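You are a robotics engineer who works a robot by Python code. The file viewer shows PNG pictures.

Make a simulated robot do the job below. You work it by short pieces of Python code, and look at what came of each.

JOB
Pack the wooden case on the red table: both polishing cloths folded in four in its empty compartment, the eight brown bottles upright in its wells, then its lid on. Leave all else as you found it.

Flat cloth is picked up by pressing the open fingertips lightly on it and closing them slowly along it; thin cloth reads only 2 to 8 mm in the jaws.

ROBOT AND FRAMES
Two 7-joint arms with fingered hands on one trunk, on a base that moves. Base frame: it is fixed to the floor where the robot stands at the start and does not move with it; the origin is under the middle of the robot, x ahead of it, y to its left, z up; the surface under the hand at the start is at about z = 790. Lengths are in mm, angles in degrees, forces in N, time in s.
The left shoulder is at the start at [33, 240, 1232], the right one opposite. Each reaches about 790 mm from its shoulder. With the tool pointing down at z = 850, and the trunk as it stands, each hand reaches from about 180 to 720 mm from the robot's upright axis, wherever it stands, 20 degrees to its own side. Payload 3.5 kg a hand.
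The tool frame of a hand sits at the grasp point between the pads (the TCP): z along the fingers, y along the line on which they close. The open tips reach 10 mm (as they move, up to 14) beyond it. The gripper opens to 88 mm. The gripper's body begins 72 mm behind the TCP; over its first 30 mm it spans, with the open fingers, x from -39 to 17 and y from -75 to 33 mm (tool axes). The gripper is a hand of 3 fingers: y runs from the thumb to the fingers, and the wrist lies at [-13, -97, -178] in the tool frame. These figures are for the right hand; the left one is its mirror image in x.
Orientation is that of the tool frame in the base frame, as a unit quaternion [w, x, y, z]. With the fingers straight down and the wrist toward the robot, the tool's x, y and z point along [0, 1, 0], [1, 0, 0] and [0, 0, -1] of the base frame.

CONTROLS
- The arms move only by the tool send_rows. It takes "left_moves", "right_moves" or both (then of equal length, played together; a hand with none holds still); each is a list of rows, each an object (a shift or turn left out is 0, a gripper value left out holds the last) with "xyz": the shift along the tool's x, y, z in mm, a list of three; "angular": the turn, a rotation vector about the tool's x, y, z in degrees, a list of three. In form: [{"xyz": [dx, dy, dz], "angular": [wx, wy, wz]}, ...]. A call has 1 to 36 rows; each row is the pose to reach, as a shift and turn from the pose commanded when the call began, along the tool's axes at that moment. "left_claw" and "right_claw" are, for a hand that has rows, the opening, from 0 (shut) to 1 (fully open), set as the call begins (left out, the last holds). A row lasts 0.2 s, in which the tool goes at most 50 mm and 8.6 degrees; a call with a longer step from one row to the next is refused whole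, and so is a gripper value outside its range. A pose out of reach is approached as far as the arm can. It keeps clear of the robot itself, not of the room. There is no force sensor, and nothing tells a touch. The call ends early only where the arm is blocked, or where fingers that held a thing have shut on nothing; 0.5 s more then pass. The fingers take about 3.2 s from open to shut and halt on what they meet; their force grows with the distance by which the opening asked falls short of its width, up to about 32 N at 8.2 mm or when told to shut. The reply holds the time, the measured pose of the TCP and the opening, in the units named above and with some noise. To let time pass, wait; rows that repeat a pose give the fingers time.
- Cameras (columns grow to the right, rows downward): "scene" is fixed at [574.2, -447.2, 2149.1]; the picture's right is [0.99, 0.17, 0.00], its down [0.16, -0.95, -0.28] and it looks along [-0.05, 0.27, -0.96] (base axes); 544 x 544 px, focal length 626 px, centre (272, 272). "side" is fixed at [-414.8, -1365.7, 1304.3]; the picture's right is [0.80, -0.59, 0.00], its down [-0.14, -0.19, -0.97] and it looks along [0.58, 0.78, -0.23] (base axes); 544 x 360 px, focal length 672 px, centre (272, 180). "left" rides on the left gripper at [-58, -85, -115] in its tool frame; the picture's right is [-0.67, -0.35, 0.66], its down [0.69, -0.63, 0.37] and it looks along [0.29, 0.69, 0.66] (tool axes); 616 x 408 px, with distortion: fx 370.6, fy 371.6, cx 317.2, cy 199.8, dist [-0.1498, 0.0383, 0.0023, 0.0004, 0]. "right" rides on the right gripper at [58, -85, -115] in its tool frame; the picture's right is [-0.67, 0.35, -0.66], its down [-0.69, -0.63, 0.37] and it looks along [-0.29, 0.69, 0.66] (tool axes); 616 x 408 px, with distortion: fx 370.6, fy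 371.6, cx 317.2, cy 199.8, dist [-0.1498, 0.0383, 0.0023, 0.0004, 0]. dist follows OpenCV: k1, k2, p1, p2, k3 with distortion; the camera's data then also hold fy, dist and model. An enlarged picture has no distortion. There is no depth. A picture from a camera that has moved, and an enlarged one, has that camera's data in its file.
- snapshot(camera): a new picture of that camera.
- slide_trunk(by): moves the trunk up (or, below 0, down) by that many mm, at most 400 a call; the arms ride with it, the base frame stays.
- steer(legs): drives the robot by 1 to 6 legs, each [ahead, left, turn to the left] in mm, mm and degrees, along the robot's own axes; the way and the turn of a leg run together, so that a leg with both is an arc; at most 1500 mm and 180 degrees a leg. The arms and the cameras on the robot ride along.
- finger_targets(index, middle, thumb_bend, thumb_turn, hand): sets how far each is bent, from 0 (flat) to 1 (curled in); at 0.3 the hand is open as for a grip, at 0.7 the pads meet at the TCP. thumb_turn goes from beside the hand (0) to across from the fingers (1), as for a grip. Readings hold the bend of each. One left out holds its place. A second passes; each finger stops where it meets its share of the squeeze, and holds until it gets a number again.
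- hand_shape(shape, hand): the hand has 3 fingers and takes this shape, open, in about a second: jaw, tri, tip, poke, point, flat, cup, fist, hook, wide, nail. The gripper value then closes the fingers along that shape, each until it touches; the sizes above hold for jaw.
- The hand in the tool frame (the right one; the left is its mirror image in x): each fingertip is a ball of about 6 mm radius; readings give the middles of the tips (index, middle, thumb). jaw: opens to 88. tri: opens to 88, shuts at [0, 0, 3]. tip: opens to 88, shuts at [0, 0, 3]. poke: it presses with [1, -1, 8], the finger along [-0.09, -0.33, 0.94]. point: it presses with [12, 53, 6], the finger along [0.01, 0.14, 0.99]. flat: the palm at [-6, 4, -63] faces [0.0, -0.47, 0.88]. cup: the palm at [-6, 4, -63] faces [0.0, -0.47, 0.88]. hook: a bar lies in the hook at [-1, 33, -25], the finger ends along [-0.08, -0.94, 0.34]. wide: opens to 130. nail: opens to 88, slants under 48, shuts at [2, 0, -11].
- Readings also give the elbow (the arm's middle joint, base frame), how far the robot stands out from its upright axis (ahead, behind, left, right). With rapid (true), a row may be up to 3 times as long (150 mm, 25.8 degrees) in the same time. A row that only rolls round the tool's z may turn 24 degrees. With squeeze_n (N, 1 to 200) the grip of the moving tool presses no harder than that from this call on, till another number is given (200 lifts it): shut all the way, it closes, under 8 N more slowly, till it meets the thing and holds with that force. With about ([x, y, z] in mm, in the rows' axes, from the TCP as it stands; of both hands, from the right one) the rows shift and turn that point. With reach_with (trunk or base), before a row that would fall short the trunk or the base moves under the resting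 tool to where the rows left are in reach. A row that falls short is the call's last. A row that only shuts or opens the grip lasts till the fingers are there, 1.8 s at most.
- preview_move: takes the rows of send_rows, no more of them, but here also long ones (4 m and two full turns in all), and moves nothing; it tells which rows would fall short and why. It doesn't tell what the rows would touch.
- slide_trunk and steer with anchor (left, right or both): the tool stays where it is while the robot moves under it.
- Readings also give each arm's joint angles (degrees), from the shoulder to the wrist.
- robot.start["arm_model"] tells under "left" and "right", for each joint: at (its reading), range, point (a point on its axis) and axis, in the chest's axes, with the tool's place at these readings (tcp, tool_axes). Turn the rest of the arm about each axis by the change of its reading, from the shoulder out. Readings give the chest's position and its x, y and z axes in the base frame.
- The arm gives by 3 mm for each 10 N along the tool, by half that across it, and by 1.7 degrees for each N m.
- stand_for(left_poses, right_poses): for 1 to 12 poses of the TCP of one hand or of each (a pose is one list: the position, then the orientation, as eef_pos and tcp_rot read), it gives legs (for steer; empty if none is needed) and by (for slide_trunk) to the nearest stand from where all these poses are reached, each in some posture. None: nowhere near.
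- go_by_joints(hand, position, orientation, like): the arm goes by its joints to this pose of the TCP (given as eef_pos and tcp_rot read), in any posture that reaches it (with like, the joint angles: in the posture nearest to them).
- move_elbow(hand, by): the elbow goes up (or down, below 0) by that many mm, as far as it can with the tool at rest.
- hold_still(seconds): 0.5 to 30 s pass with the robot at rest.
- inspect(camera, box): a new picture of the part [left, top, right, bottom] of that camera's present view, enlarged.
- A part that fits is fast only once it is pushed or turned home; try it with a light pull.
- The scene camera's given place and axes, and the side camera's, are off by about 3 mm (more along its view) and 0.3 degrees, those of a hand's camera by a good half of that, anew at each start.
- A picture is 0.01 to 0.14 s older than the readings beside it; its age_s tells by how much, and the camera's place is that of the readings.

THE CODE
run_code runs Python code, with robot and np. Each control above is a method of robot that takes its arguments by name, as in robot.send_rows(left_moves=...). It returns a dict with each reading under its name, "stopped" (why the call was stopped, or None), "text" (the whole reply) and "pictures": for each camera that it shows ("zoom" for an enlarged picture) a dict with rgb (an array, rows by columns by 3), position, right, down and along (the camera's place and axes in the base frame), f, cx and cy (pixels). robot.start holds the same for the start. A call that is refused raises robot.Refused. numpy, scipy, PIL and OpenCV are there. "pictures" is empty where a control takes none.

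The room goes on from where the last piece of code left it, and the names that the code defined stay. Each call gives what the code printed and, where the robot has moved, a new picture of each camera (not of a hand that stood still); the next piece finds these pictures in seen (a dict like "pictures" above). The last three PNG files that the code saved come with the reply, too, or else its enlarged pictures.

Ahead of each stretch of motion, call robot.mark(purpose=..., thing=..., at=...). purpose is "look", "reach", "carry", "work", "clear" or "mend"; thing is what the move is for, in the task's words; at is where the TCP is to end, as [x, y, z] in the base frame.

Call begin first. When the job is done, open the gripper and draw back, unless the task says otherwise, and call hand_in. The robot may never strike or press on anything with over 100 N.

Request:
begin()

```text
The code runs in /workdir/runs/start0.
time_s: 0.0
left_eef_pos: [421.8, 198.3, 963.8]
left_tcp_rot: [-0.001, 0.707, 0.707, -0.001]
left_width: 87.8
left_shape: jaw
left_bend: [0.3, 0.3, 0.3, 0.97]
left_fingertips: [[-5.2, 49.2, 2.7], [9.1, 50.2, 3.6], [-0.3, -50.5, 0.9]]
left_joint angles: [15.3, -6.1, 1.7, 129.0, 38.9, -129.0, 44.3]
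left_elbow: [117.0, 204.0, 944.0]
right_eef_pos: [424.0, -196.2, 995.0]
right_tcp_rot: [-0.001, 0.708, 0.706, -0.001]
right_width: 87.5
right_shape: jaw
right_bend: [0.3, 0.3, 0.3, 0.97]
right_fingertips: [[5.0, 49.0, 2.2], [-9.6, 50.3, 3.1], [0.8, -50.4, 0.7]]
right_joint angles: [20.8, -9.3, 4.7, 130.6, 42.9, -139.7, 47.8]
right_elbow: [142.0, -185.0, 955.0]
trunk travel left (down, up): [-308.0, 146.0]
robot x, y, heading: [-1.7, 1.8, -0.0]
stands out: [490.0, 230.0, 300.0, 310.0]
chest position: [-10.3, 0.1, 1232.9]
chest axes: [[0.9982, 0.0, -0.0599], [0.0, 1.0, 0.0], [0.0599, 0.0, 0.9982]]
at 0 s; pictures: scene, right, left, side
```

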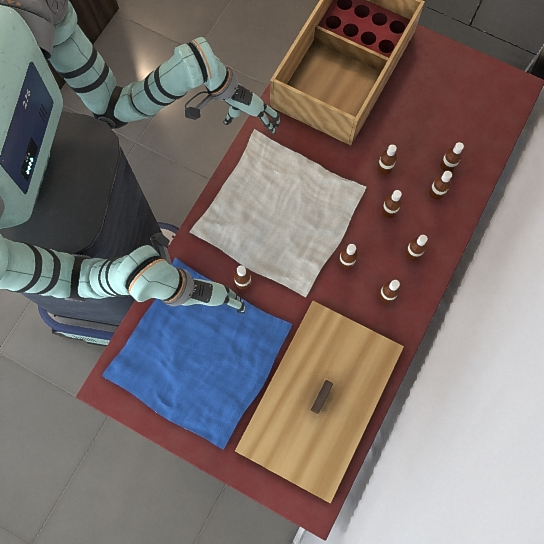

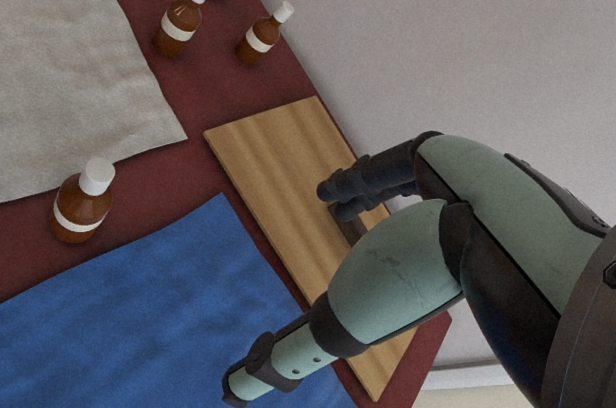

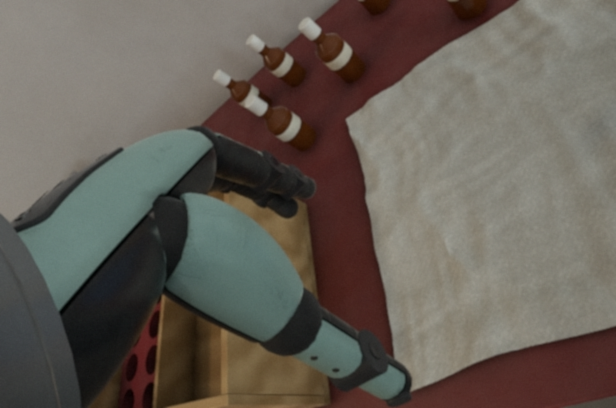

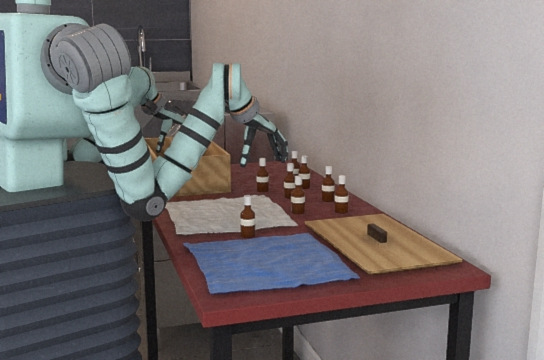

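```python
import numpy as np, cv2, json
from PIL import Image
st=robot.start
print(st.keys())
for k,v in st['pictures'].items():
    print(k,{a:(b if a!='rgb' else b.shape) for a,b in v.items()})
print(json.dumps(st['arm_model'],default=lambda o:np.array(o).tolist()))
r=robot.inspect(camera='scene',box=[250,0,450,160])
print(r['text'])
print({a:(b if a!='rgb' else b.shape) for a,b in r['pictures']['zoom'].items()})
r=robot.inspect(camera='scene',box=[320,130,500,310])
r=robot.inspect(camera='side',box=[130,110,370,270])
```

```text
dict_keys(['stopped', 'text', 'time_s', 'left_eef_pos', 'left_tcp_rot', 'left_width', 'left_shape', 'left_bend', 'left_fingertips', 'left_joint angles', 'left_elbow', 'right_eef_pos', 'right_tcp_rot', 'right_width', 'right_shape', 'right_bend', 'right_fingertips', 'right_joint angles', 'right_elbow', 'trunk travel left (down, up)', 'robot x, y, heading', 'stands out', 'chest position', 'chest axes', 'pictures', 'arm_model'])
scene {'position': array([ 574.2, -447.2, 2149.1]), 'right': array([0.9856, 0.1689, 0.    ]), 'down': array([ 0.1623, -0.9473, -0.2762]), 'along': array([-0.0467,  0.2722, -0.9611]), 'f': 625.5, 'cx': 272.0, 'cy': 272.0, 'age_s': 0.081, 'rgb': (544, 544, 3)}
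right {'position': array([ 340.1, -138.2, 1110.2]), 'right': array([ 0.3497, -0.6695,  0.6553]), 'down': array([-0.6308, -0.6854, -0.3639]), 'along': array([ 0.6928, -0.2861, -0.662 ]), 'f': 370.6, 'cx': 317.2, 'cy': 199.8, 'fy': 371.6, 'dist': array([-0.1498,  0.0383,  0.0023,  0.0004,  0.    ]), 'model': 'radial', 'age_s': 0.112, 'rgb': (408, 616, 3)}
left {'position': array([ 337. ,  139.4, 1078.5]), 'right': array([-0.3494, -0.67  , -0.6551]), 'down': array([-0.631 ,  0.6851, -0.3641]), 'along': array([ 0.6927,  0.2862, -0.662 ]), 'f': 370.6, 'cx': 317.2, 'cy': 199.8, 'fy': 371.6, 'dist': array([-0.1498,  0.0383,  0.0023,  0.0004,  0.    ]), 'model': 'radial', 'age_s': 0.104, 'rgb': (408, 616, 3)}
side {'position': array([ -414.8, -1365.7,  1304.3]), 'right': array([ 0.8038, -0.5949,  0.    ]), 'down': array([-0.1387, -0.1874, -0.9725]), 'along': array([ 0.5785,  0.7816, -0.2331]), 'f': 671.8, 'cx': 272.0, 'cy': 180.0, 'age_s': 0.101, 'rgb': (360, 544, 3)}
{"left": {"at": [15.26, -6.09, 1.74, 129.0, 38.95, -128.99, 44.25], "range": [[-66.0, 170.0], [-23.0, 147.0], [-147.0, 147.0], [2.0, 144.0], [-164.0, 164.0], [-164.0, 164.0], [-172.0, 172.0]], "point": [[37.9, 173.0, 1.1], [43.1, 240.1, 1.8], [65.1, 229.7, -85.2], [144.3, 203.9, -281.0], [222.1, 203.7, -224.8], [338.4, 210.7, -69.2], [374.1, 210.7, -111.1]], "axis": [[0.0005, -0.9553, -0.2956], [0.9643, -0.0778, 0.2531], [-0.2434, 0.1156, 0.963], [-0.0749, -0.9921, 0.1002], [-0.5983, -0.0357, -0.8005], [-0.7839, -0.6207, -0.0112], [-0.6482, -0.0009, 0.7615]], "slides": [false, false, false, false, false, false, false], "tcp": [445.7, 198.2, -241.0], "tool_axes": [[-0.0006, 1.0, 0.0007], [0.9982, 0.0006, 0.0594], [0.0594, 0.0007, -0.9982]]}, "right": {"at": [20.84, -9.34, 4.67, 130.58, 42.9, -139.66, 47.79], "range":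 [[-66.0, 170.0], [-23.0, 147.0], [-147.0, 147.0], [2.0, 144.0], [-164.0, 164.0], [-164.0, 164.0], [-172.0, 172.0]], "point": [[37.9, -173.1, 1.1], [45.0, -240.1, 2.3], [73.9, -223.8, -81.7], [168.5, -185.2, -268.3], [239.8, -189.8, -204.2], [338.7, -208.8, -38.0], [374.4, -208.8, -79.8]], "axis": [[-0.0005, -0.9554, 0.2955], [-0.934, -0.1051, -0.3415], [0.3199, 0.1796, -0.9303], [0.0826, -0.9834, -0.1615], [0.5088, -0.0977, 0.8553], [0.812, -0.5826, 0.0352], [0.6483, -0.001, -0.7614]], "slides": [false, false, false, false, false, false, false], "tcp": [446.0, -196.3, -209.7], "tool_axes": [[0.0011, 1.0, -0.0005], [0.9982, -0.001, 0.0595], [0.0595, -0.0005, -0.9982]]}}
2.72 times; it has an f, cx and cy of its own
{'position': array([ 574.2, -447.2, 2149.1]), 'right': array([0.9856, 0.1689, 0.    ]), 'down': array([ 0.1623, -0.9473, -0.2762]), 'along': array([-0.0467,  0.2722, -0.9611]), 'f': 1701.4, 'cx': 59.8, 'cy': 739.8, 'age_s': 0.081, 'rgb': (544, 544, 3)}
at 0 s; pictures: 002_zoom.png, 003_zoom.png, 004_zoom.png
```

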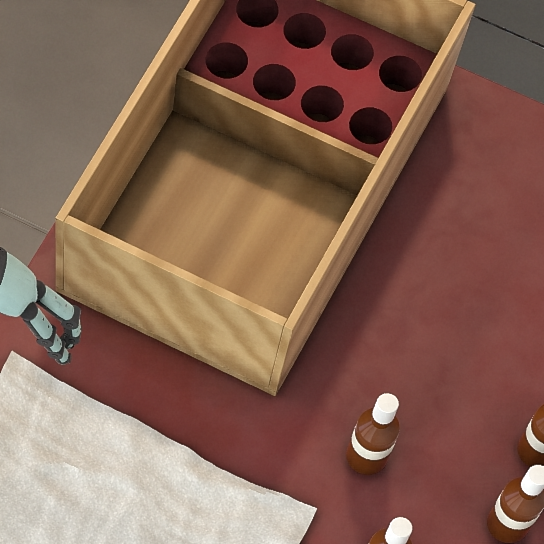

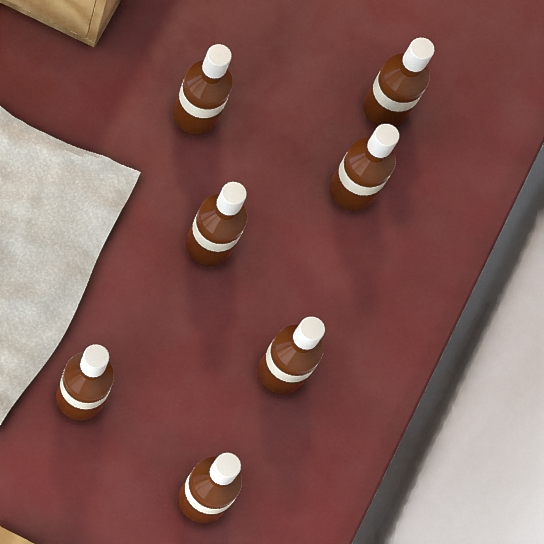

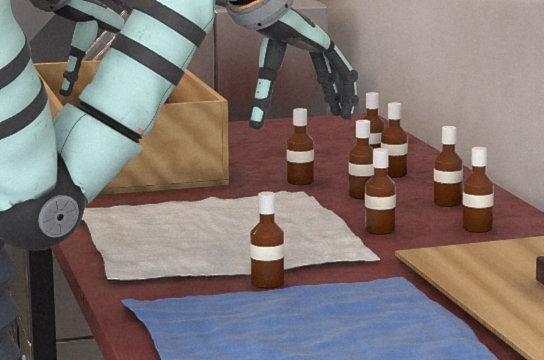

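```python
from scipy.spatial.transform import Rotation as Rot
np.set_printoptions(precision=1,suppress=True,linewidth=160)
def ray(p,u,v):
    if 'dist' in p and p.get('dist') is not None:
        K=np.array([[p['f'],0,p['cx']],[0,p.get('fy',p['f']),p['cy']],[0,0,1.]])
        xy=cv2.undistortPointsIter(np.array([[[u,v]]],float),K,np.array(p['dist'],float),None,None,(3,50,1e-9))[0,0]
    else:
        xy=[(u-p['cx'])/p['f'],(v-p['cy'])/p['f']]
    d=xy[0]*np.array(p['right'])+xy[1]*np.array(p['down'])+np.array(p['along'])
    return np.array(p['position'],float),d/np.linalg.norm(d)
def onz(p,u,v,z):
    o,d=ray(p,u,v); return o+d*(z-o[2])/d[2]
def proj(p,X):
    X=np.array(X,float); q=X-np.array(p['position'])
    x=q@np.array(p['right']);y=q@np.array(p['down']);z=q@np.array(p['along'])
    x=x/z;y=y/z
    if 'dist' in p and p.get('dist') is not None:
        k1,k2,p1,p2,k3=p['dist'];r2=x*x+y*y;s=1+k1*r2+k2*r2*r2+k3*r2**3
        x,y=x*s+2*p1*x*y+p2*(r2+2*x*x),y*s+p1*(r2+2*y*y)+2*p2*x*y
    return np.stack([p['f']*x+p['cx'],p.get('fy',p['f'])*y+p['cy']],-1)
def tri(*obs):
    A=np.zeros((3,3));b=np.zeros(3);rs=[]
    for p,u,v in obs:
        o,d=ray(p,u,v);M=np.eye(3)-np.outer(d,d);A+=M;b+=M@o;rs.append((o,M))
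    X=np.linalg.solve(A,b)
    return X,[round(float(np.linalg.norm(M@(X-o))),1) for o,M in rs]
def zoom(cam,box):
    return robot.inspect(camera=cam,box=[int(b) for b in box])['pictures']['zoom']
def save(p,name,scale=1):
    im=p['rgb'] if isinstance(p,dict) else p
    if scale!=1: im=cv2.resize(im,None,fx=scale,fy=scale,interpolation=cv2.INTER_CUBIC)
    Image.fromarray(im).save(name)
Z={}
Z['white']=zoom('scene',[180,115,380,315])
Z['blue']=zoom('scene',[90,250,300,460])
Z['lid']=zoom('scene',[210,290,430,510])
```

```text
at 0 s; pictures: 005_zoom.png, 006_zoom.png, 007_zoom.png
```

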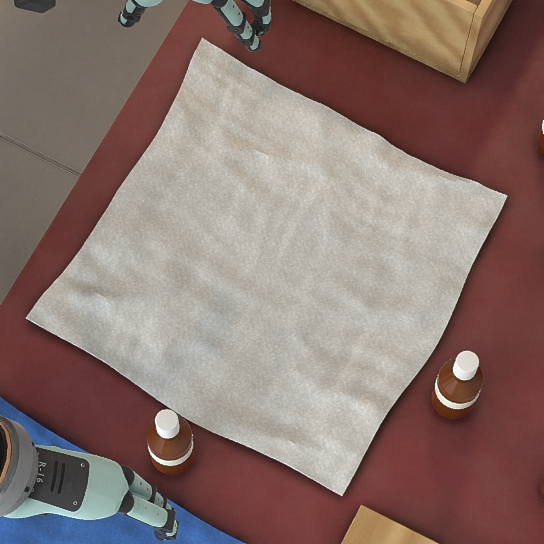

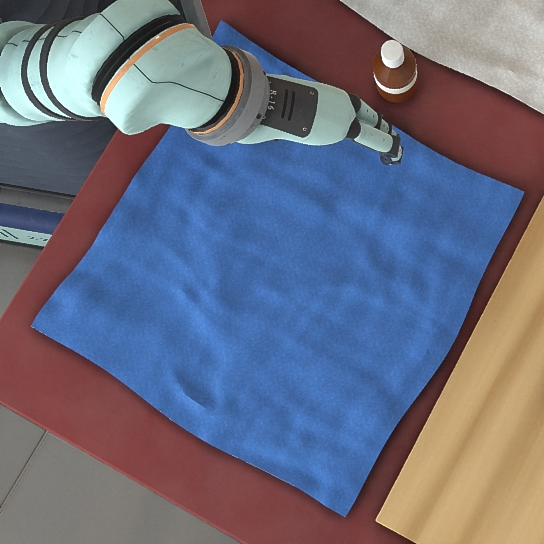

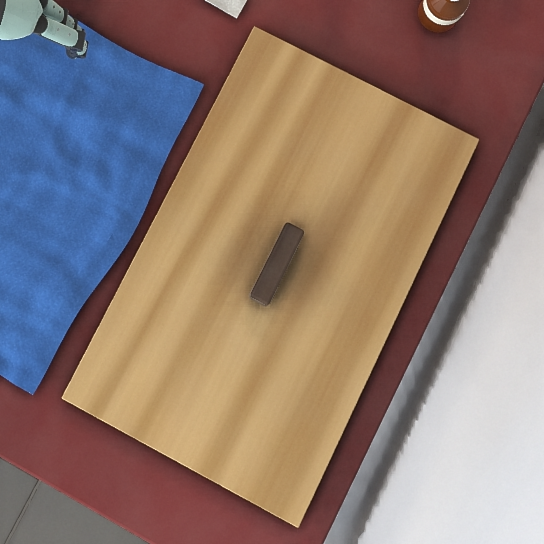

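```python
Z['s_lid']=zoom('side',[290,190,490,322])
Z['s_blue']=zoom('side',[165,190,375,329])
Z['s_case']=zoom('side',[130,120,270,213])
P=st['pictures']
for n,p,pts in [('white',Z['white'],[(202,38),(507,196),(342,495),(26,318)]),('blue',Z['blue'],[(221,19),(524,192),(346,517),(31,326)]),('lid',Z['lid'],[(254,26),(479,140),(299,527),(62,398)])]:
    print(n); q=[onz(p,u,v,792 if n!='lid' else 808) for u,v in pts]
    for i in range(4): print(q[i], np.linalg.norm(q[i]-q[(i+1)%4]))
print('table',[onz(P['scene'],u,v,790) for u,v in [(77,396),(326,540),(543,86),(421,27)]])
```

```text
white
[405.3 284.3 792. ] 305.11344049009745
[691.8 179.2 792. ] 303.321405097373
[ 592.3 -107.3  792. ] 306.3536111272792
[305.2  -0.4 792. ] 301.7275313683845
blue
[285.8 -65.8 792. ] 306.1242852218514
[ 572.5 -173.1  792. ] 303.39710228213664
[ 473.7 -460.   792. ] 306.1255316389592
[ 186.5 -354.2  792. ] 305.020748109984
lid
[ 608.4 -116.6  808. ] 219.6053690572179
[ 817.3 -184.4  808. ] 357.95013682339714
[ 708.1 -525.3  808. ] 219.6104762181756
[ 498.8 -458.5  808. ] 359.0529833327716
table [array([ 143.7, -404.7,  790. ]), array([ 710.1, -597.2,  790. ]), array([1087.6,  522.4,  790. ]), array([772.6, 641.9, 790. ])]
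at 0 s; pictures: 008_zoom.png, 009_zoom.png, 010_zoom.png
```

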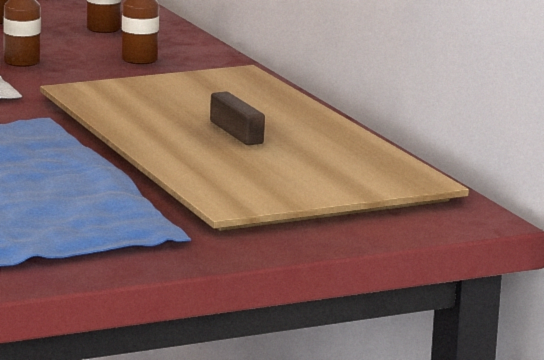

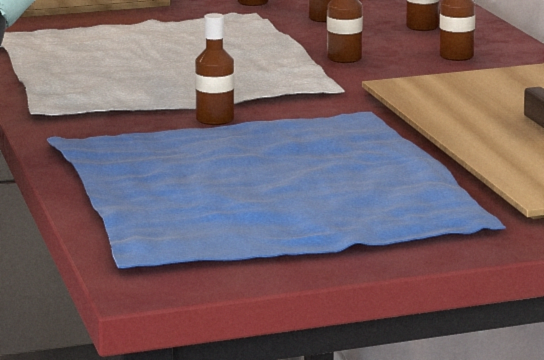

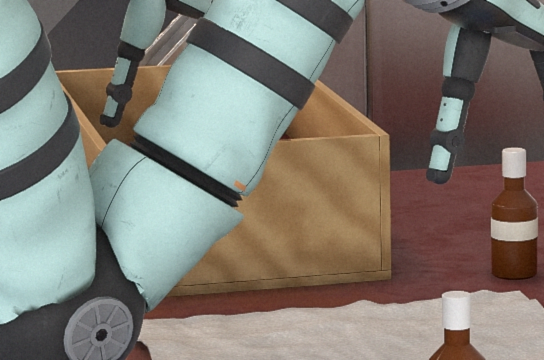

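```python
Z['case']=zoom('scene',[260,0,430,150])
Z['case2']=zoom('scene',[310,0,430,70])
Z['s_bot']=zoom('side',[235,140,365,226])
print('blue corner',tri((Z['blue'],346,517),(Z['s_blue'],505,229)), tri((Z['blue'],31,326),(Z['s_blue'],118,267)),tri((Z['blue'],221,19),(Z['s_blue'],47,139)),tri((Z['blue'],524,192),(Z['s_blue'],371,112)))
print('lid',tri((Z['lid'],254,26),(Z['s_lid'],41,86)),tri((Z['lid'],479,140),(Z['s_lid'],254,65)),tri((Z['lid'],299,527),(Z['s_lid'],469,189)),tri((Z['lid'],62,398),(Z['s_lid'],217,222)))
print('table corner',tri((P['scene'],77,396),(Z['s_blue'],99,319)))
```

```text
blue corner (array([ 474.2, -459.8,  801.1]), [0.2, 0.2]) (array([ 190.3, -355.1,  805.7]), [0.1, 0.1]) (array([289.6, -70.2, 804.8]), [1.3, 1.3]) (array([ 573.2, -175.9,  802.4]), [1.0, 1.0])
lid (array([ 609.5, -118.5,  811.5]), [1.5, 1.5]) (array([ 817.7, -186. ,  811. ]), [1.4, 1.4]) (array([ 708.1, -525.5,  809.7]), [0.3, 0.3]) (array([ 499.7, -459.3,  810. ]), [1.1, 1.1])
table corner (array([ 145.1, -404.6,  795.8]), [0.5, 0.5])
at 0 s; pictures: 011_zoom.png, 012_zoom.png, 013_zoom.png
```

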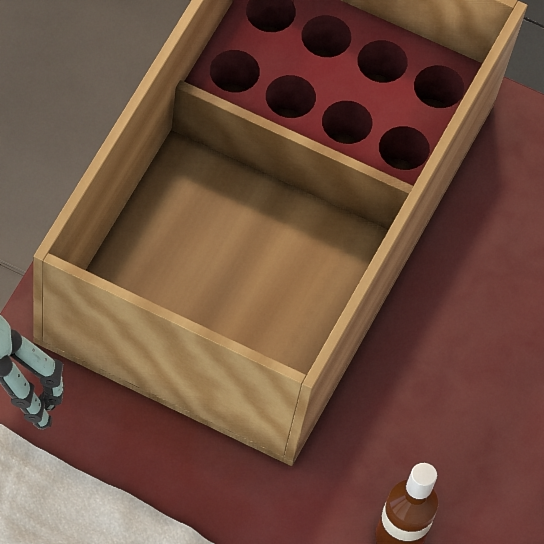

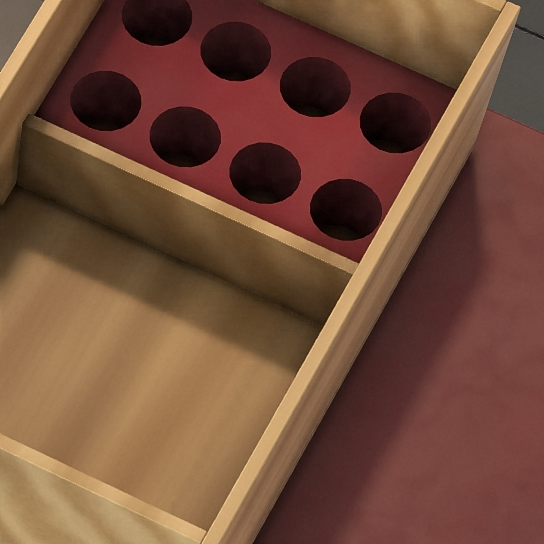

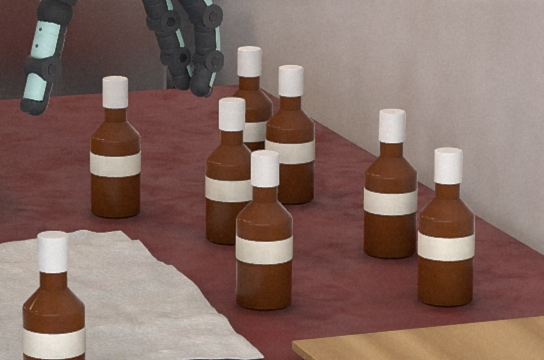

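```python
Z['bot']=zoom('scene',[320,130,500,310])
sc={'A':(218,53),'B':(421,47),'C':(385,134),'D':(233,191),'E':(312,326),'F':(95,354),'G':(227,462)}
sd={'A':(115,78),'B':(249,48),'C':(290,67),'D':(231,99),'E':(392,111),'F':(265,152),'G':(449,150),'H':(52,233)}
BOT={}
for k in sd:
    o=(Z['bot'],)+sc[k] if k!='H' else (Z['white'],167,419)
    X,e=tri(o,(Z['s_bot'],)+sd[k]);BOT[k]=X;print(k,X,e)
print('case near-right top',tri((Z['case'],313,381),(Z['s_case'],389,134)),'bottom',tri((Z['case'],293,465),(Z['s_case'],391,279)))
# bottle profile from side
p=Z['s_bot']
for k,pts in {'F':[(265,152),(265,187),(265,203),(265,218),(265,240),(265,262),(265,304)]}.items():
    for u,v in pts:
        o,d=ray(p,u,v); t=((BOT[k][:2]-o[:2])@d[:2])/(d[:2]@d[:2]); print(v,o+t*d, t/p['f'])
print('H cap',proj(P['right'],BOT['H']), 'A',proj(P['left'],BOT['A']))
```

```text
A [728.2 230.7 899.9] [2.7, 2.7]
B [873.6 260.5 900. ] [2.6, 2.6]
C [854.  187.4 899.6] [2.4, 2.4]
D [751.1 125.  899.7] [2.2, 2.2]
E [817.4  33.3 898.6] [2.3, 2.3]
F [670.5 -12.9 899.3] [2.2, 2.2]
G [770.4 -74.8 898.3] [2.6, 2.6]
H [450.2 -98.1 898.8] [0.8, 0.8]
case near-right top (array([644.2, 278.3, 914.8]), [3.3, 3.3]) bottom (array([643.7, 274.9, 800.5]), [1.7, 1.7])
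152 [672.2 -14.3 898.9] 0.633595129494594
187 [672.4 -14.4 876.1] 0.6354922612103345
203 [672.5 -14.5 865.6] 0.6363961025826208
218 [672.6 -14.5 855.8] 0.6372644138462247
240 [672.7 -14.6 841.3] 0.6385747850238626
262 [672.8 -14.7 826.7] 0.6399291788381459
304 [673.  -14.9 798.8] 0.642637885142446
H cap [100.1 165.8] A [246.5  95.2]
at 0 s; pictures: 014_zoom.png
```

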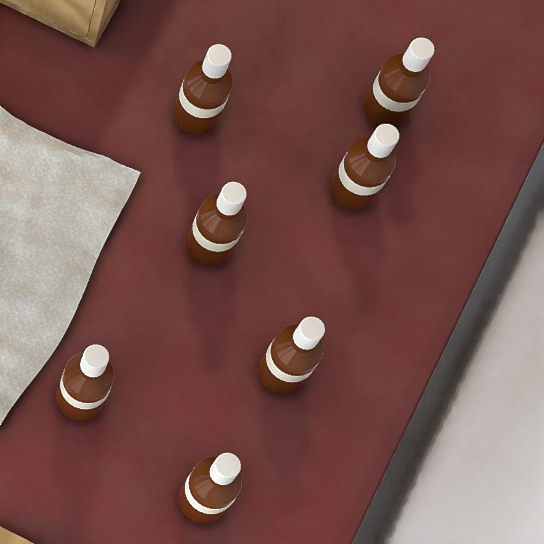

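```python
Z['L1']=zoom('left',[190,0,400,170])
Z['R1']=zoom('right',[130,0,340,170])
Z['R2']=zoom('right',[20,110,260,270])
for k in ['L1','R1','R2']: print({a:(b if a!='rgb' else b.shape) for a,b in Z[k].items()})
```

```text
{'position': array([ 337. ,  139.4, 1078.5]), 'right': array([-0.3, -0.7, -0.7]), 'down': array([-0.6,  0.7, -0.4]), 'along': array([ 0.7,  0.3, -0.7]), 'f': 828.9, 'cx': 362.3, 'cy': 477.2, 'age_s': 0.104, 'rgb': (411, 616, 3)}
{'position': array([ 340.1, -138.2, 1110.2]), 'right': array([ 0.3, -0.7,  0.7]), 'down': array([-0.6, -0.7, -0.4]), 'along': array([ 0.7, -0.3, -0.7]), 'f': 807.3, 'cx': 504.7, 'cy': 475.5, 'age_s': 0.112, 'rgb': (411, 616, 3)}
{'position': array([ 340.1, -138.2, 1110.2]), 'right': array([ 0.3, -0.7,  0.7]), 'down': array([-0.6, -0.7, -0.4]), 'along': array([ 0.7, -0.3, -0.7]), 'f': 832.2, 'cx': 745.0, 'cy': 232.1, 'age_s': 0.112, 'rgb': (411, 616, 3)}
at 0 s; pictures: 015_zoom.png, 016_zoom.png, 017_zoom.png
```

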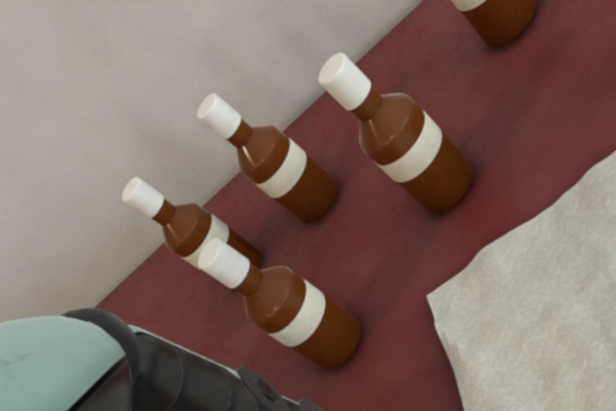

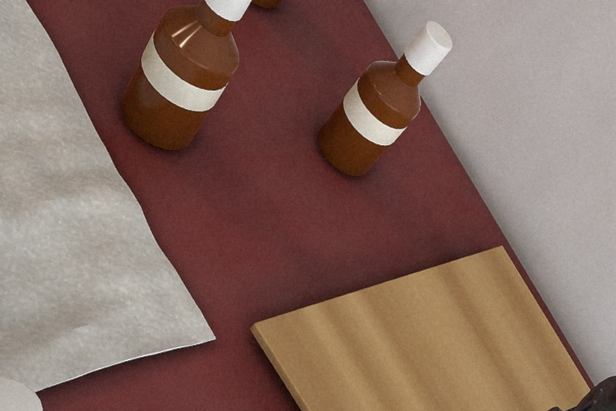

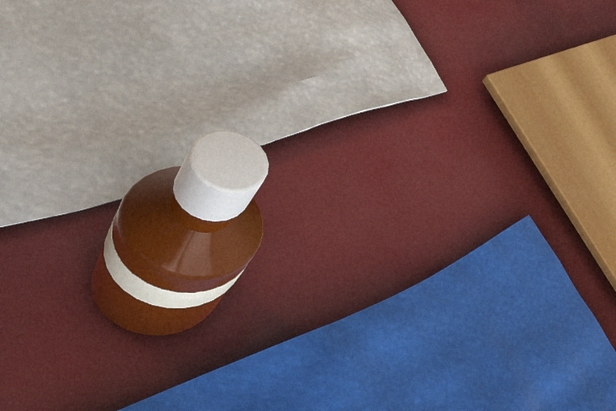

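```python
from scipy.optimize import least_squares
CAMOF={'bot':'scene','white':'scene','blue':'scene','lid':'scene','case':'scene','case2':'scene','s_bot':'side','s_lid':'side','s_blue':'side','s_case':'side','L1':'left','R1':'right','R2':'right'}
OBS={
'A':[('bot',218,53),('s_bot',115,78),('L1',211,252)],
'B':[('bot',421,47),('s_bot',249,48),('L1',132,189)],
'C':[('bot',385,134),('s_bot',290,67),('L1',209,106)],
'D':[('bot',233,191),('s_bot',231,99),('L1',333,68)],
'E':[('bot',312,326),('s_bot',392,111)],
'F':[('bot',95,354),('s_bot',265,152)],
'G':[('bot',227,462),('s_bot',449,150),('R1',438,35)],
'H':[('white',167,419),('s_bot',52,233),('R2',229,160)],
'l0':[('lid',254,26),('s_lid',41,86),('R1',255,324),('R2',488,76)],
'l1':[('lid',479,140),('s_lid',254,65),('R1',502,246)],
'l2':[('lid',299,527),('s_lid',469,189)],
'l3':[('lid',62,398),('s_lid',217,222)],
'w2':[('white',342,495),('s_blue',344,91),('R1',215,339),('R2',447,91)],
'w1':[('white',507,196),('L1',427,296)],
'w3':[('white',26,318),('s_blue',31,113)],
'b1':[('blue',524,192),('s_blue',371,112),('R2',528,215)],
'b2':[('blue',346,517),('s_blue',505,229)],
'b3':[('blue',31,326),('s_blue',118,267)],
'b0':[('blue',221,19),('s_blue',47,139)],
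'c_top':[('case',313,381),('s_case',389,134)],
'c_bot':[('case',293,465),('s_case',391,279)],
}
cams=['scene','side','left','right']
def corr(p,c):
    q=dict(p); R=Rot.from_rotvec(np.radians(c[3:])).as_matrix()
    B=np.stack([p['right'],p['down'],p['along']],1)
    q['position']=np.array(p['position'])+B@c[:3]
    B2=B@R
    q['right'],q['down'],q['along']=B2.T
    return q
names=list(OBS)
X0=np.array([tri(*[(Z[a],u,v) for a,u,v in OBS[n]])[0] for n in names])
sig={'scene':[3,3,5,.3,.3,.3],'side':[3,3,5,.3,.3,.3],'left':[2,2,2.5,.2,.2,.2],'right':[2,2,2.5,.2,.2,.2]}
def res(x):
    C={c:x[6*i:6*i+6] for i,c in enumerate(cams)};X=x[24:].reshape(-1,3);r=[]
    for c in cams: r+=list(C[c]/sig[c])
    for n,Xn in zip(names,X):
        for a,u,v in OBS[n]:
            r+=list((proj(corr(Z[a],C[CAMOF[a]]),Xn)-[u,v])/1.2)
    zb=X[:8,2]; r+=list((zb-zb.mean())/0.3); zl=X[8:12,2]; r+=list((zl-zl.mean())/0.3)
    return np.array(r)
s=least_squares(res,np.r_[np.zeros(24),X0.ravel()])
CC={c:s.x[6*i:6*i+6] for i,c in enumerate(cams)}
np.set_printoptions(precision=2)
print(CC, np.sqrt(np.mean(s.fun**2)))
PT=dict(zip(names,s.x[24:].reshape(-1,3)))
for n in names: print(n,PT[n])
zoom('scene',[0,100,240,400]);zoom('side',[0,120,240,360]);zoom('scene',[0,0,280,200])
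```

```text
{'scene': array([ 1.27,  1.56,  3.69, -0.03,  0.15,  0.29]), 'side': array([ 0.93,  2.79, -1.43, -0.16, -0.02, -0.15]), 'left': array([ 0.07, -0.03, -0.74,  0.09, -0.02,  0.01]), 'right': array([ 0.11, -1.24, -2.61,  0.1 ,  0.03,  0.  ])} 0.37890352305147706
A [733.87 234.02 889.68]
B [880.07 264.27 889.63]
C [860.02 190.4  889.65]
D [756.38 127.23 889.78]
E [822.44  34.92 889.68]
F [675.18 -10.74 889.75]
G [774.75 -74.09 889.7 ]
H [453.54 -95.92 889.73]
l0 [ 613.47 -117.06  802.7 ]
l1 [ 822.01 -185.6   802.71]
l2 [ 710.74 -526.4   802.76]
l3 [ 502.36 -459.28  802.71]
w2 [ 597.01 -109.55  793.93]
w1 [698.13 176.18 794.23]
w3 [312.62  -2.63 797.89]
b1 [ 577.3  -174.17  793.47]
b2 [ 476.78 -459.6   793.67]
b3 [ 192.52 -353.03  797.05]
b0 [292.78 -66.94 794.81]
c_top [649.77 283.19 903.87]
c_bot [649.57 279.62 788.96]
at 0 s; pictures: 018_zoom.png, 019_zoom.png, 020_zoom.png
```

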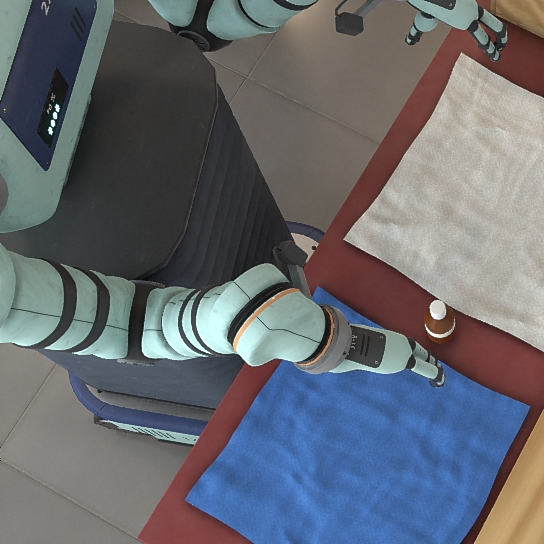

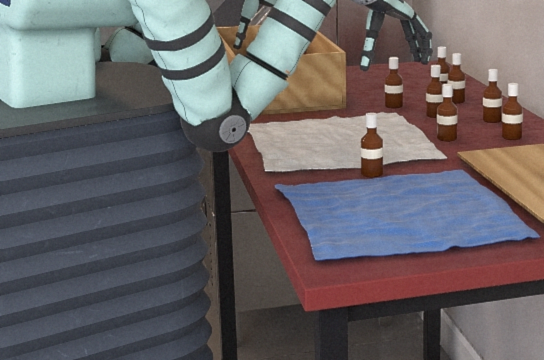

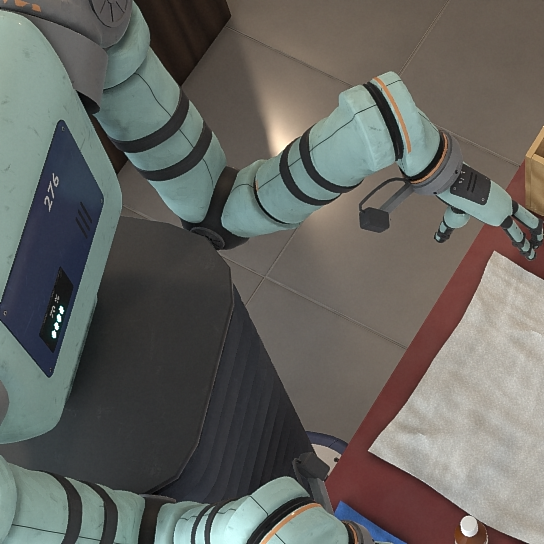

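```python
def fixc(p,cam): return corr(p,CC[cam])
def czoom(cam,box): return fixc(zoom(cam,box),cam)
ZC={k:fixc(v,CAMOF[k]) for k,v in Z.items()}
sc0=fixc(P['scene'],'scene')
TZ=789.
tb=[onz(sc0,u,v,TZ) for u,v in [(77,396),(326,540),(543,86),(421,27)]]
print('table',tb)
T0=tb[0][:2]; ang=np.radians(-19.0)
print(np.degrees(np.arctan2(*(tb[1]-tb[0])[1::-1])),np.degrees(np.arctan2(*(tb[2]-tb[1])[1::-1])))
c=ZC['case']
rim=[onz(c,u,v,904) for u,v in [(34,256),(313,381),(527,4)]]
print('rim',rim,np.linalg.norm(rim[0]-rim[1]),np.linalg.norm(rim[2]-rim[1]),np.degrees(np.arctan2(*(rim[1]-rim[0])[1::-1])),np.degrees(np.arctan2(*(rim[2]-rim[1])[1::-1])))
CV=(rim[2]-rim[1])[:2];CV/=np.linalg.norm(CV);CU=np.array([CV[1],-CV[0]]);C0=rim[1][:2]
def incase(X): return np.array([(X[:2]-C0)@CU,(X[:2]-C0)@CV,X[2]])
for z in [840,845,850,855,860,865]:
    print(z,'divider left end',incase(onz(c,177,89,z)),incase(onz(c,183,81,z)),'wells',[incase(onz(c,u,v,z))[:2] for u,v in [(235,71),(404,148),(270,11),(439,87)]])
for z in [795,800]: print('floor corner',incase(onz(c,171,131,z)))
print('inner rim',incase(onz(c,51,254,904)),incase(onz(c,305,373,904)))
z1=czoom('scene',[0,100,240,400]);z2=czoom('side',[0,120,240,360])
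for z in [880,900,920]: print('pedestal',[onz(z1,u,v,z) for u,v in [(217,85),(184,238),(140,277),(195,38)]])
print('base',[onz(z1,u,v,200) for u,v in [(322,232),(95,420),(200,440)]])
print('brown',onz(sc0,118,8,0),onz(sc0,95,45,0))
Image.fromarray(zoom('scene',[300,0,380,70])['rgb']).save('a.png')
```

```text
table [array([ 148.04, -403.  ,  789.  ]), array([ 711.96, -598.23,  789.  ]), array([1095.14,  517.02,  789.  ]), array([781.33, 637.75, 789.  ])]
-19.0953091250863 71.03785800881437
rim [array([441.86, 349.55, 904.  ]), array([649.02, 283.71, 904.  ]), array([765.43, 618.08, 904.  ])] 217.37576179799657 354.0519950033296 -17.632219562327997 70.80441542383114
840 divider left end [-211.17  210.72  840.  ] [-210.46  219.28  840.  ] wells [array([-179.63,  246.36]), array([-36.23, 246.67]), array([-180.67,  307.94]), array([-36.25, 308.31])]
845 divider left end [-209.71  207.17  845.  ] [-208.99  215.7   845.  ] wells [array([-178.29,  242.67]), array([-35.44, 242.99]), array([-179.33,  304.02]), array([-35.46, 304.39])]
850 divider left end [-208.25  203.63  850.  ] [-207.53  212.12  850.  ] wells [array([-176.95,  238.99]), array([-34.64, 239.3 ]), array([-177.98,  300.1 ]), array([-34.66, 300.47])]
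855 divider left end [-206.78  200.08  855.  ] [-206.07  208.54  855.  ] wells [array([-175.6 ,  235.31]), array([-33.85, 235.62]), array([-176.63,  296.19]), array([-33.87, 296.55])]
860 divider left end [-205.32  196.54  860.  ] [-204.61  204.97  860.  ] wells [array([-174.26,  231.63]), array([-33.05, 231.94]), array([-175.28,  292.27]), array([-33.07, 292.63])]
865 divider left end [-203.85  192.99  865.  ] [-203.15  201.39  865.  ] wells [array([-172.92,  227.95]), array([-32.26, 228.26]), array([-173.94,  288.35]), array([-32.28, 288.71])]
floor corner [-210.65  206.1   795.  ]
floor corner [-209.23  202.69  800.  ]
inner rim [-207.51    1.25  904.  ] [ -7.65   2.91 904.  ]
pedestal [array([134.93, 141.78, 880.  ]), array([142.27, -59.34, 880.  ]), array([ 102.98, -114.9 ,  880.  ]), array([ 93.05, 200.36, 880.  ])]
pedestal [array([141.89, 132.47, 900.  ]), array([149.12, -65.47, 900.  ]), array([ 110.45, -120.16,  900.  ]), array([100.68, 190.12, 900.  ])]
pedestal [array([148.86, 123.15, 920.  ]), array([155.97, -71.61, 920.  ]), array([ 117.92, -125.42,  920.  ]), array([108.31, 179.87, 920.  ])]
base [array([154.39, 201.68, 200.  ]), array([-163.43, -202.31,  200.  ]), array([  24.48, -206.62,  200.  ])]
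brown [-321.06 1157.31    0.  ] [-371.21  972.22    0.  ]
at 0 s; pictures: a.png
```

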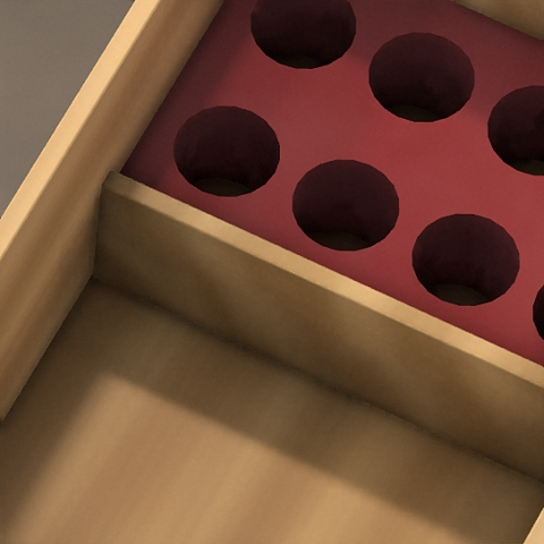

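```python
import time
from scipy.spatial.transform import Slerp
np.set_printoptions(precision=1)
R0=np.array([[0,1,0],[1,0,0],[0,0,-1.]]).T
def ori(yaw=0,pitch=0,roll=0):
    # yaw: heading of tool y (thumb->fingers) in the base frame; pitch>0: fingers tip toward +y tool (forward); roll about tool y
    return Rot.from_euler('z',yaw,degrees=True)*Rot.from_matrix(R0)*Rot.from_euler('x',-pitch,degrees=True)*Rot.from_euler('y',roll,degrees=True)
def q2R(q): return Rot.from_quat([q[1],q[2],q[3],q[0]])
def R2q(R): x,y,z,w=R.as_quat(); return [float(w),float(x),float(y),float(z)]
def pose(p,R): return [float(a) for a in p]+R2q(R)
LAST=st; CMD={}
def sync(r,hands=('left','right')):
    for h in hands: CMD[h]=(np.array(r[h+'_eef_pos'],float),q2R(r[h+'_tcp_rot']))
sync(st)
def rows_of(h,path):
    p0,Rr=CMD[h]
    return [{'xyz':[float(a) for a in Rr.inv().apply(np.array(p)-p0)],'angular':[float(a) for a in np.degrees((Rr.inv()*R).as_rotvec())]} for p,R in path]
def show(r,keys=('eef_pos','width')):
    print('t',r['time_s'],'stop',r['stopped'],' '.join(f"{h[0].upper()} {np.array(r[h+'_eef_pos'])} w{r[h+'_width']}" for h in ('left','right')))
def send(left=None,right=None,**kw):
    global LAST
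    a={}
    if left is not None: a['left_moves']=rows_of('left',left)
    if right is not None: a['right_moves']=rows_of('right',right)
    r=robot.send_rows(**a,**kw); LAST=r
    if r['stopped']:
        print('STOPPED',r['text']); sync(r,[h for h,p in (('left',left),('right',right)) if p is not None]); raise RuntimeError('stopped')
    if left is not None: CMD['left']=(np.array(left[-1][0],float),left[-1][1])
    if right is not None: CMD['right']=(np.array(right[-1][0],float),right[-1][1])
    show(r); return r
def prev(left=None,right=None):
    a={}
    if left is not None: a['left_moves']=rows_of('left',left)
    if right is not None: a['right_moves']=rows_of('right',right)
    return robot.preview_move(**a)['text']
print(ori(0,30).apply([0,0,1]),ori(30).apply([0,1,0]))
U=np.array([np.cos(ang),np.sin(ang),0]);V=np.array([-np.sin(ang),np.cos(ang),0]);UP=np.array([0,0,1.])
def T(u,v,z): return np.array([T0[0],T0[1],0])+u*U+v*V+z*UP
def inT(X): X=np.array(X,float); return np.array([(X[:2]-T0)@U[:2],(X[:2]-T0)@V[:2],X[2] if len(X)>2 else 0])
for n in PT: print(n,inT(PT[n]))
print('w0',inT(onz(ZC['white'],202,38,795)),'robot',inT([0,0]),'case',[inT(x) for x in rim])
# edge outlines
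for n,pts in [('blue',[(221,19),(524,192),(346,517),(31,326),(130,185),(450,350),(190,425),(400,130)]),('white',[(202,38),(507,196),(342,495),(26,318),(125,180),(432,350),(180,412),(358,122)])]:
    print(n,[inT(onz(ZC[n],u,v,794))[:2] for u,v in pts])
```

```text
[ 0.5  0.  -0.9] [0.9 0.5 0. ]
A [346.5 793.  889.7]
B [474.9 869.2 889.6]
C [480.  792.9 889.6]
D [402.6 699.4 889.8]
E [495.1 633.6 889.7]
F [370.7 542.5 889.8]
G [485.5 515.  889.7]
H [188.9 389.8 889.7]
l0 [347.  421.9 802.7]
l1 [566.5 425.  802.7]
l2 [572.2  66.5 802.8]
l3 [353.3  62.1 802.7]
w2 [329.  423.6 793.9]
w1 [331.6 726.7 794.2]
w3 [ 25.3 432.1 797.9]
b1 [331.4 356.1 793.5]
b2 [329.3  53.5 793.7]
b3 [ 25.8  61.7 797.1]
b0 [ 27.4 364.9 794.8]
c_top [251.  812.2 903.9]
c_bot [252.  808.7 789. ]
w0 [ 28.3 732.8 795. ] robot [-271.2  332.9    0. ] case [array([ 32.8, 807.2, 904. ]), array([250.1, 812.4, 904. ]), array([ 251.3, 1166.5,  904. ])]
blue [array([ 26.9, 365.1]), array([331.4, 355.3]), array([329.7,  53.3]), array([25.1, 61.5]), array([ 34.7, 201.6]), array([339.6, 209.2]), array([182.3,  55.5]), array([212.7, 352.5])]
white [array([ 28. , 733.3]), array([331.6, 725.6]), array([329.1, 423.7]), array([ 24.4, 433. ]), array([ 35.4, 582.3]), array([337.6, 570.2]), array([178.4, 422.5]), array([186.8, 726.6])]
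at 0 s; pictures: none, as the robot has not moved
```

```python
def leg_to(xy,hd,r=None):
    r=r or LAST; x,y,h=r['robot x, y, heading']
    d=Rot.from_euler('z',-h,degrees=True).apply([xy[0]-x,xy[1]-y,0])[:2]
    th=np.radians(hd-h)
    if abs(th)>1e-3:
        M=np.array([[np.sin(th),-(1-np.cos(th))],[1-np.cos(th),np.sin(th)]])/th
        d=np.linalg.solve(M,d)
    return [float(d[0]),float(d[1]),float(hd-h)]
def drive(legs,**kw):
    global LAST
    r=robot.steer(legs=legs,**kw); LAST=r; sync(r); show(r); print(r['robot x, y, heading'],inT(r['robot x, y, heading'][:2])); return r
HD=-19.0
tgt=T(-275,207,0)
leg=leg_to(tgt,-20.0); print(leg)
robot.mark(purpose='reach',thing='blue polishing cloth',at=[float(a) for a in T(182,207,800)])
r=drive([leg]); print(r['text'])
```

```text
[-21.58208953623781, -125.81871415459811, -20.0]
t 2.3 stop None L [422.4 -74.3 962.8] w87.8 R [ 291.  -445.7  995.4] w87.8
[-40.4, -120.6, -19.7] [-270.1  205.7    0. ]
time_s: 2.3
left_eef_pos: [422.4, -74.3, 962.8]
left_tcp_rot: [-0.001, 0.818, 0.575, -0.002]
left_width: 87.8
left_shape: jaw
left_bend: [0.3, 0.3, 0.3, 0.97]
left_fingertips: [[-5.2, 49.2, 2.7], [9.1, 50.2, 3.6], [-0.3, -50.5, 0.9]]
left_joint angles: [15.4, -6.1, 1.8, 128.9, 39.0, -129.1, 44.3]
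left_elbow: [136.0, 32.0, 944.0]
right_eef_pos: [291.0, -445.7, 995.4]
right_tcp_rot: [0.0, 0.818, 0.575, -0.002]
right_width: 87.8
right_shape: jaw
right_bend: [0.3, 0.3, 0.3, 0.97]
right_fingertips: [[5.0, 49.0, 2.2], [-9.6, 50.3, 3.1], [0.8, -50.4, 0.7]]
right_joint angles: [20.7, -4.8, 2.2, 130.5, 47.7, -141.3, 54.0]
right_elbow: [22.0, -364.0, 952.0]
trunk travel left (down, up): [-308.0, 146.0]
robot x, y, heading: [-40.4, -120.6, -19.7]
stands out: [490.0, 260.0, 310.0, 300.0]
chest position: [-51.1, -113.5, 1232.8]
chest axes: [[0.939, -0.3387, -0.0606], [0.3391, 0.9407, -0.0029], [0.058, -0.0178, 0.9982]]
at 2 s; pictures: scene, right, left, side
```

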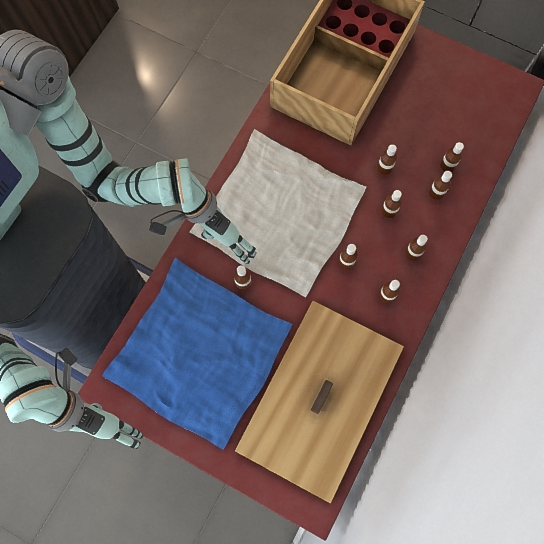

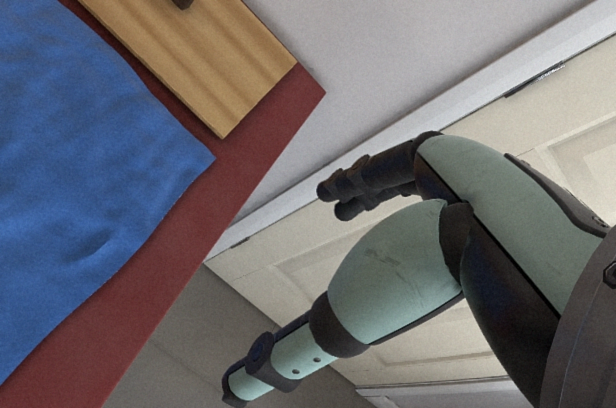

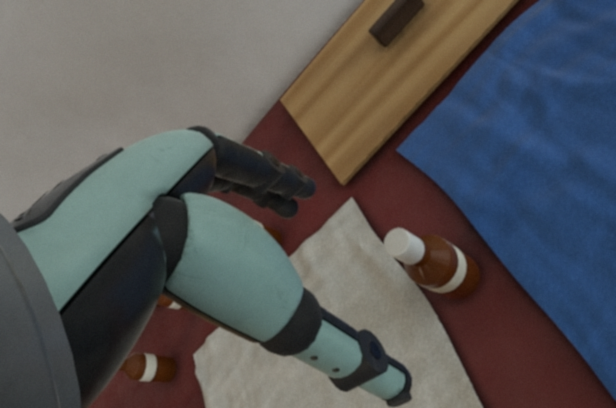

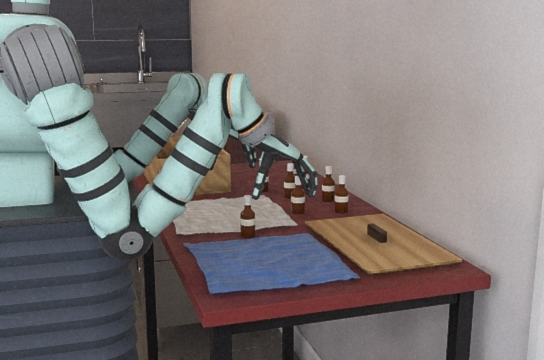

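```python
def maskblue(im):
    f=im.astype(float); m=(f[...,2]>f[...,0]*1.25+8)&(f[...,2]>70)
    return m.astype(np.uint8)
def outline(p,m,z):
    m=cv2.morphologyEx(m,cv2.MORPH_OPEN,np.ones((3,3),np.uint8))
    c=max(cv2.findContours(m,cv2.RETR_EXTERNAL,cv2.CHAIN_APPROX_NONE)[0],key=cv2.contourArea)[:,0]
    return np.array([inT(onz(p,u+.5,v+.5,z)) for u,v in c])
zb=czoom('scene',[90,245,305,460])
O=outline(zb,maskblue(zb['rgb']),794)
for v in [70,115,160,207,250,299,345]:
    s=O[np.abs(O[:,1]-v)<2]; print(v,s[:,0].min().round(1),s[:,0].max().round(1),((s[:,0].min()+s[:,0].max())/2).round(1))
for u in [45,100,182,260,320]:
    s=O[np.abs(O[:,0]-u)<2]; print(u,s[:,1].min().round(1),s[:,1].max().round(1))
for h in ('left','right'):
    p=fixc(seen[h],h); print(h,{n:proj(p,PT[n]) for n in ['H','l0','l1','l2','l3','b1','b2','w2']})
def way(h,wps,vmax=38.,wmax=7.,n=None,ease=True,start=None,round_=25.):
    """smooth path through waypoints [(p,R)...] from the commanded pose; corners rounded"""
    W=[start or CMD[h]]+[(np.array(p,float),R) for p,R in wps]
    d=np.array([max(np.linalg.norm(W[i+1][0]-W[i][0])/vmax,np.degrees((W[i][1].inv()*W[i+1][1]).magnitude())/wmax,1e-3) for i in range(len(W)-1)])
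    s=np.r_[0,np.cumsum(d)];L=s[-1]
    Pp=np.array([w[0] for w in W]); sl=Slerp(s,Rot.concatenate([w[1] for w in W]))
    def pos(t):
        w=min(round_/vmax,t,L-t); tt=t+np.linspace(-w,w,9)
        return np.array([np.interp(tt,s,Pp[:,k]).mean() for k in range(3)])
    if n is None: n=int(np.ceil(L+(1.5 if ease else 0)))
    if ease and n>2:
        v=np.ones(n); v[0]=.6; v[-1]=.35; v[-2]=min(v[-2],.75)
    else: v=np.ones(n)
    ts=np.cumsum(v)/v.sum()*L; ts[-1]=L
    return [(pos(t),sl(min(t,L))) for t in ts]
def both(wl,wr,**k):
    n=max(len(way('left',wl,**k)),len(way('right',wr,**k)))
    return dict(left=way('left',wl,n=n,**k),right=way('right',wr,n=n,**k))
Y=-20.0
L=[(T(182,299,900),ori(Y)),(T(182,299,800),ori(Y)),(T(182,285,950),ori(Y)),(T(340,285,820),ori(Y,-30))]
R_=[(T(182,115,900),ori(Y)),(T(182,115,800),ori(Y)),(T(182,101,950),ori(Y)),(T(340,101,820),ori(Y,-30))]
print(prev(L,R_))
L[-1]=(T(40,285,820),ori(Y,30));R_[-1]=(T(40,101,820),ori(Y,30))
print(prev(L,R_))
for uc in [105,180,255]:
    print(uc,prev([(T(uc+50,300,950),ori(Y-60)),(T(uc+50,193,810),ori(Y-90))],[(T(uc-50,80,950),ori(Y+60)),(T(uc-50,193,810),ori(Y+90))]))
```

```text
70 24.9 329.9 177.4
115 30.7 329.5 180.1
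160 33.3 334.0 183.7
207 33.9 339.3 186.6
250 37.5 336.9 187.2
299 36.0 333.5 184.8
345 29.1 332.8 180.9
45 60.7 362.2
100 59.9 357.0
182 50.6 355.0
260 53.5 350.1
320 52.6 354.7
left {'H': array([395.8, 242.7]), 'l0': array([341.5, 182.9]), 'l1': array([281.,  99.]), 'l2': array([448.1, -90.6]), 'l3': array([591.5, -81.8]), 'b1': array([396.8, 150.4]), 'b2': array([624.2, -79.4]), 'w2': array([352.3, 197.4])}
right {'H': array([-1611.3, -1100.9]), 'l0': array([ -56.2, -132.1]), 'l1': array([ 121.7, -122.9]), 'l2': array([297.6,  61.7]), 'l3': array([225.4, 138.1]), 'b1': array([ -2.2, -55.1]), 'b2': array([215.8, 159.5]), 'w2': array([ -82.8, -127.7])}
left hand would fall short: row 4 (row 4: the arm is stretched; short by 26.0 mm and 4.0 degrees; the last pose is in reach with the trunk moved by -150.0 mm; with reach_with the robot looks for a place from which the rows are in reach)
right hand would fall short: row 4 (row 4: the arm is stretched; short by 24.0 mm and 4.0 degrees; the last pose is in reach with the trunk moved by -150.0 mm; with reach_with the robot looks for a place from which the rows are in reach)
left fingertips at the last pose, as now bent (base frame): [[597.0, -265.0, 796.0], [603.0, -252.0, 795.0], [519.0, -231.0, 846.0]]
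right fingertips at the last pose, as now bent (base frame): [[541.0, -429.0, 795.0], [536.0, -443.0, 794.0], [459.0, -405.0, 846.0]]
every row is in reach
left fingertips at the last pose, as now bent (base frame): [[316.0, -168.0, 845.0], [322.0, -155.0, 844.0], [236.0, -134.0, 796.0]]
right fingertips at the last pose, as now bent (base frame): [[259.0, -332.0, 844.0], [255.0, -346.0, 844.0], [176.0, -307.0, 796.0]]
105 every row is in reach
left fingertips at the last pose, as now bent (base frame): [[334.0, -317.0, 810.0], [347.0, -323.0, 809.0], [372.0, -226.0, 811.0]]
right fingertips at the last pose, as now bent (base frame): [[273.0, -192.0, 810.0], [286.0, -196.0, 809.0], [244.0, -287.0, 811.0]]
180 every row is in reach
left fingertips at the last pose, as now bent (base frame): [[405.0, -341.0, 810.0], [418.0, -347.0, 809.0], [443.0, -250.0, 811.0]]
right fingertips at the last pose, as now bent (base frame): [[344.0, -217.0, 810.0], [357.0, -220.0, 809.0], [315.0, -311.0, 811.0]]
255 left hand would fall short: row 2 (row 2: the arm is stretched; short by 36.0 mm and 6.0 degrees; the last pose is in reach with the trunk moved by -150.0 mm; with reach_with the robot looks for a place from which the rows are in reach)
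left fingertips at the last pose, as now bent (base frame): [[476.0, -366.0, 810.0], [488.0, -371.0, 809.0], [514.0, -274.0, 811.0]]
right fingertips at the last pose, as now bent (base frame): [[415.0, -241.0, 810.0], [428.0, -245.0, 809.0], [385.0, -336.0, 811.0]]
at 2 s; pictures: scene, side, 026_zoom.png
```

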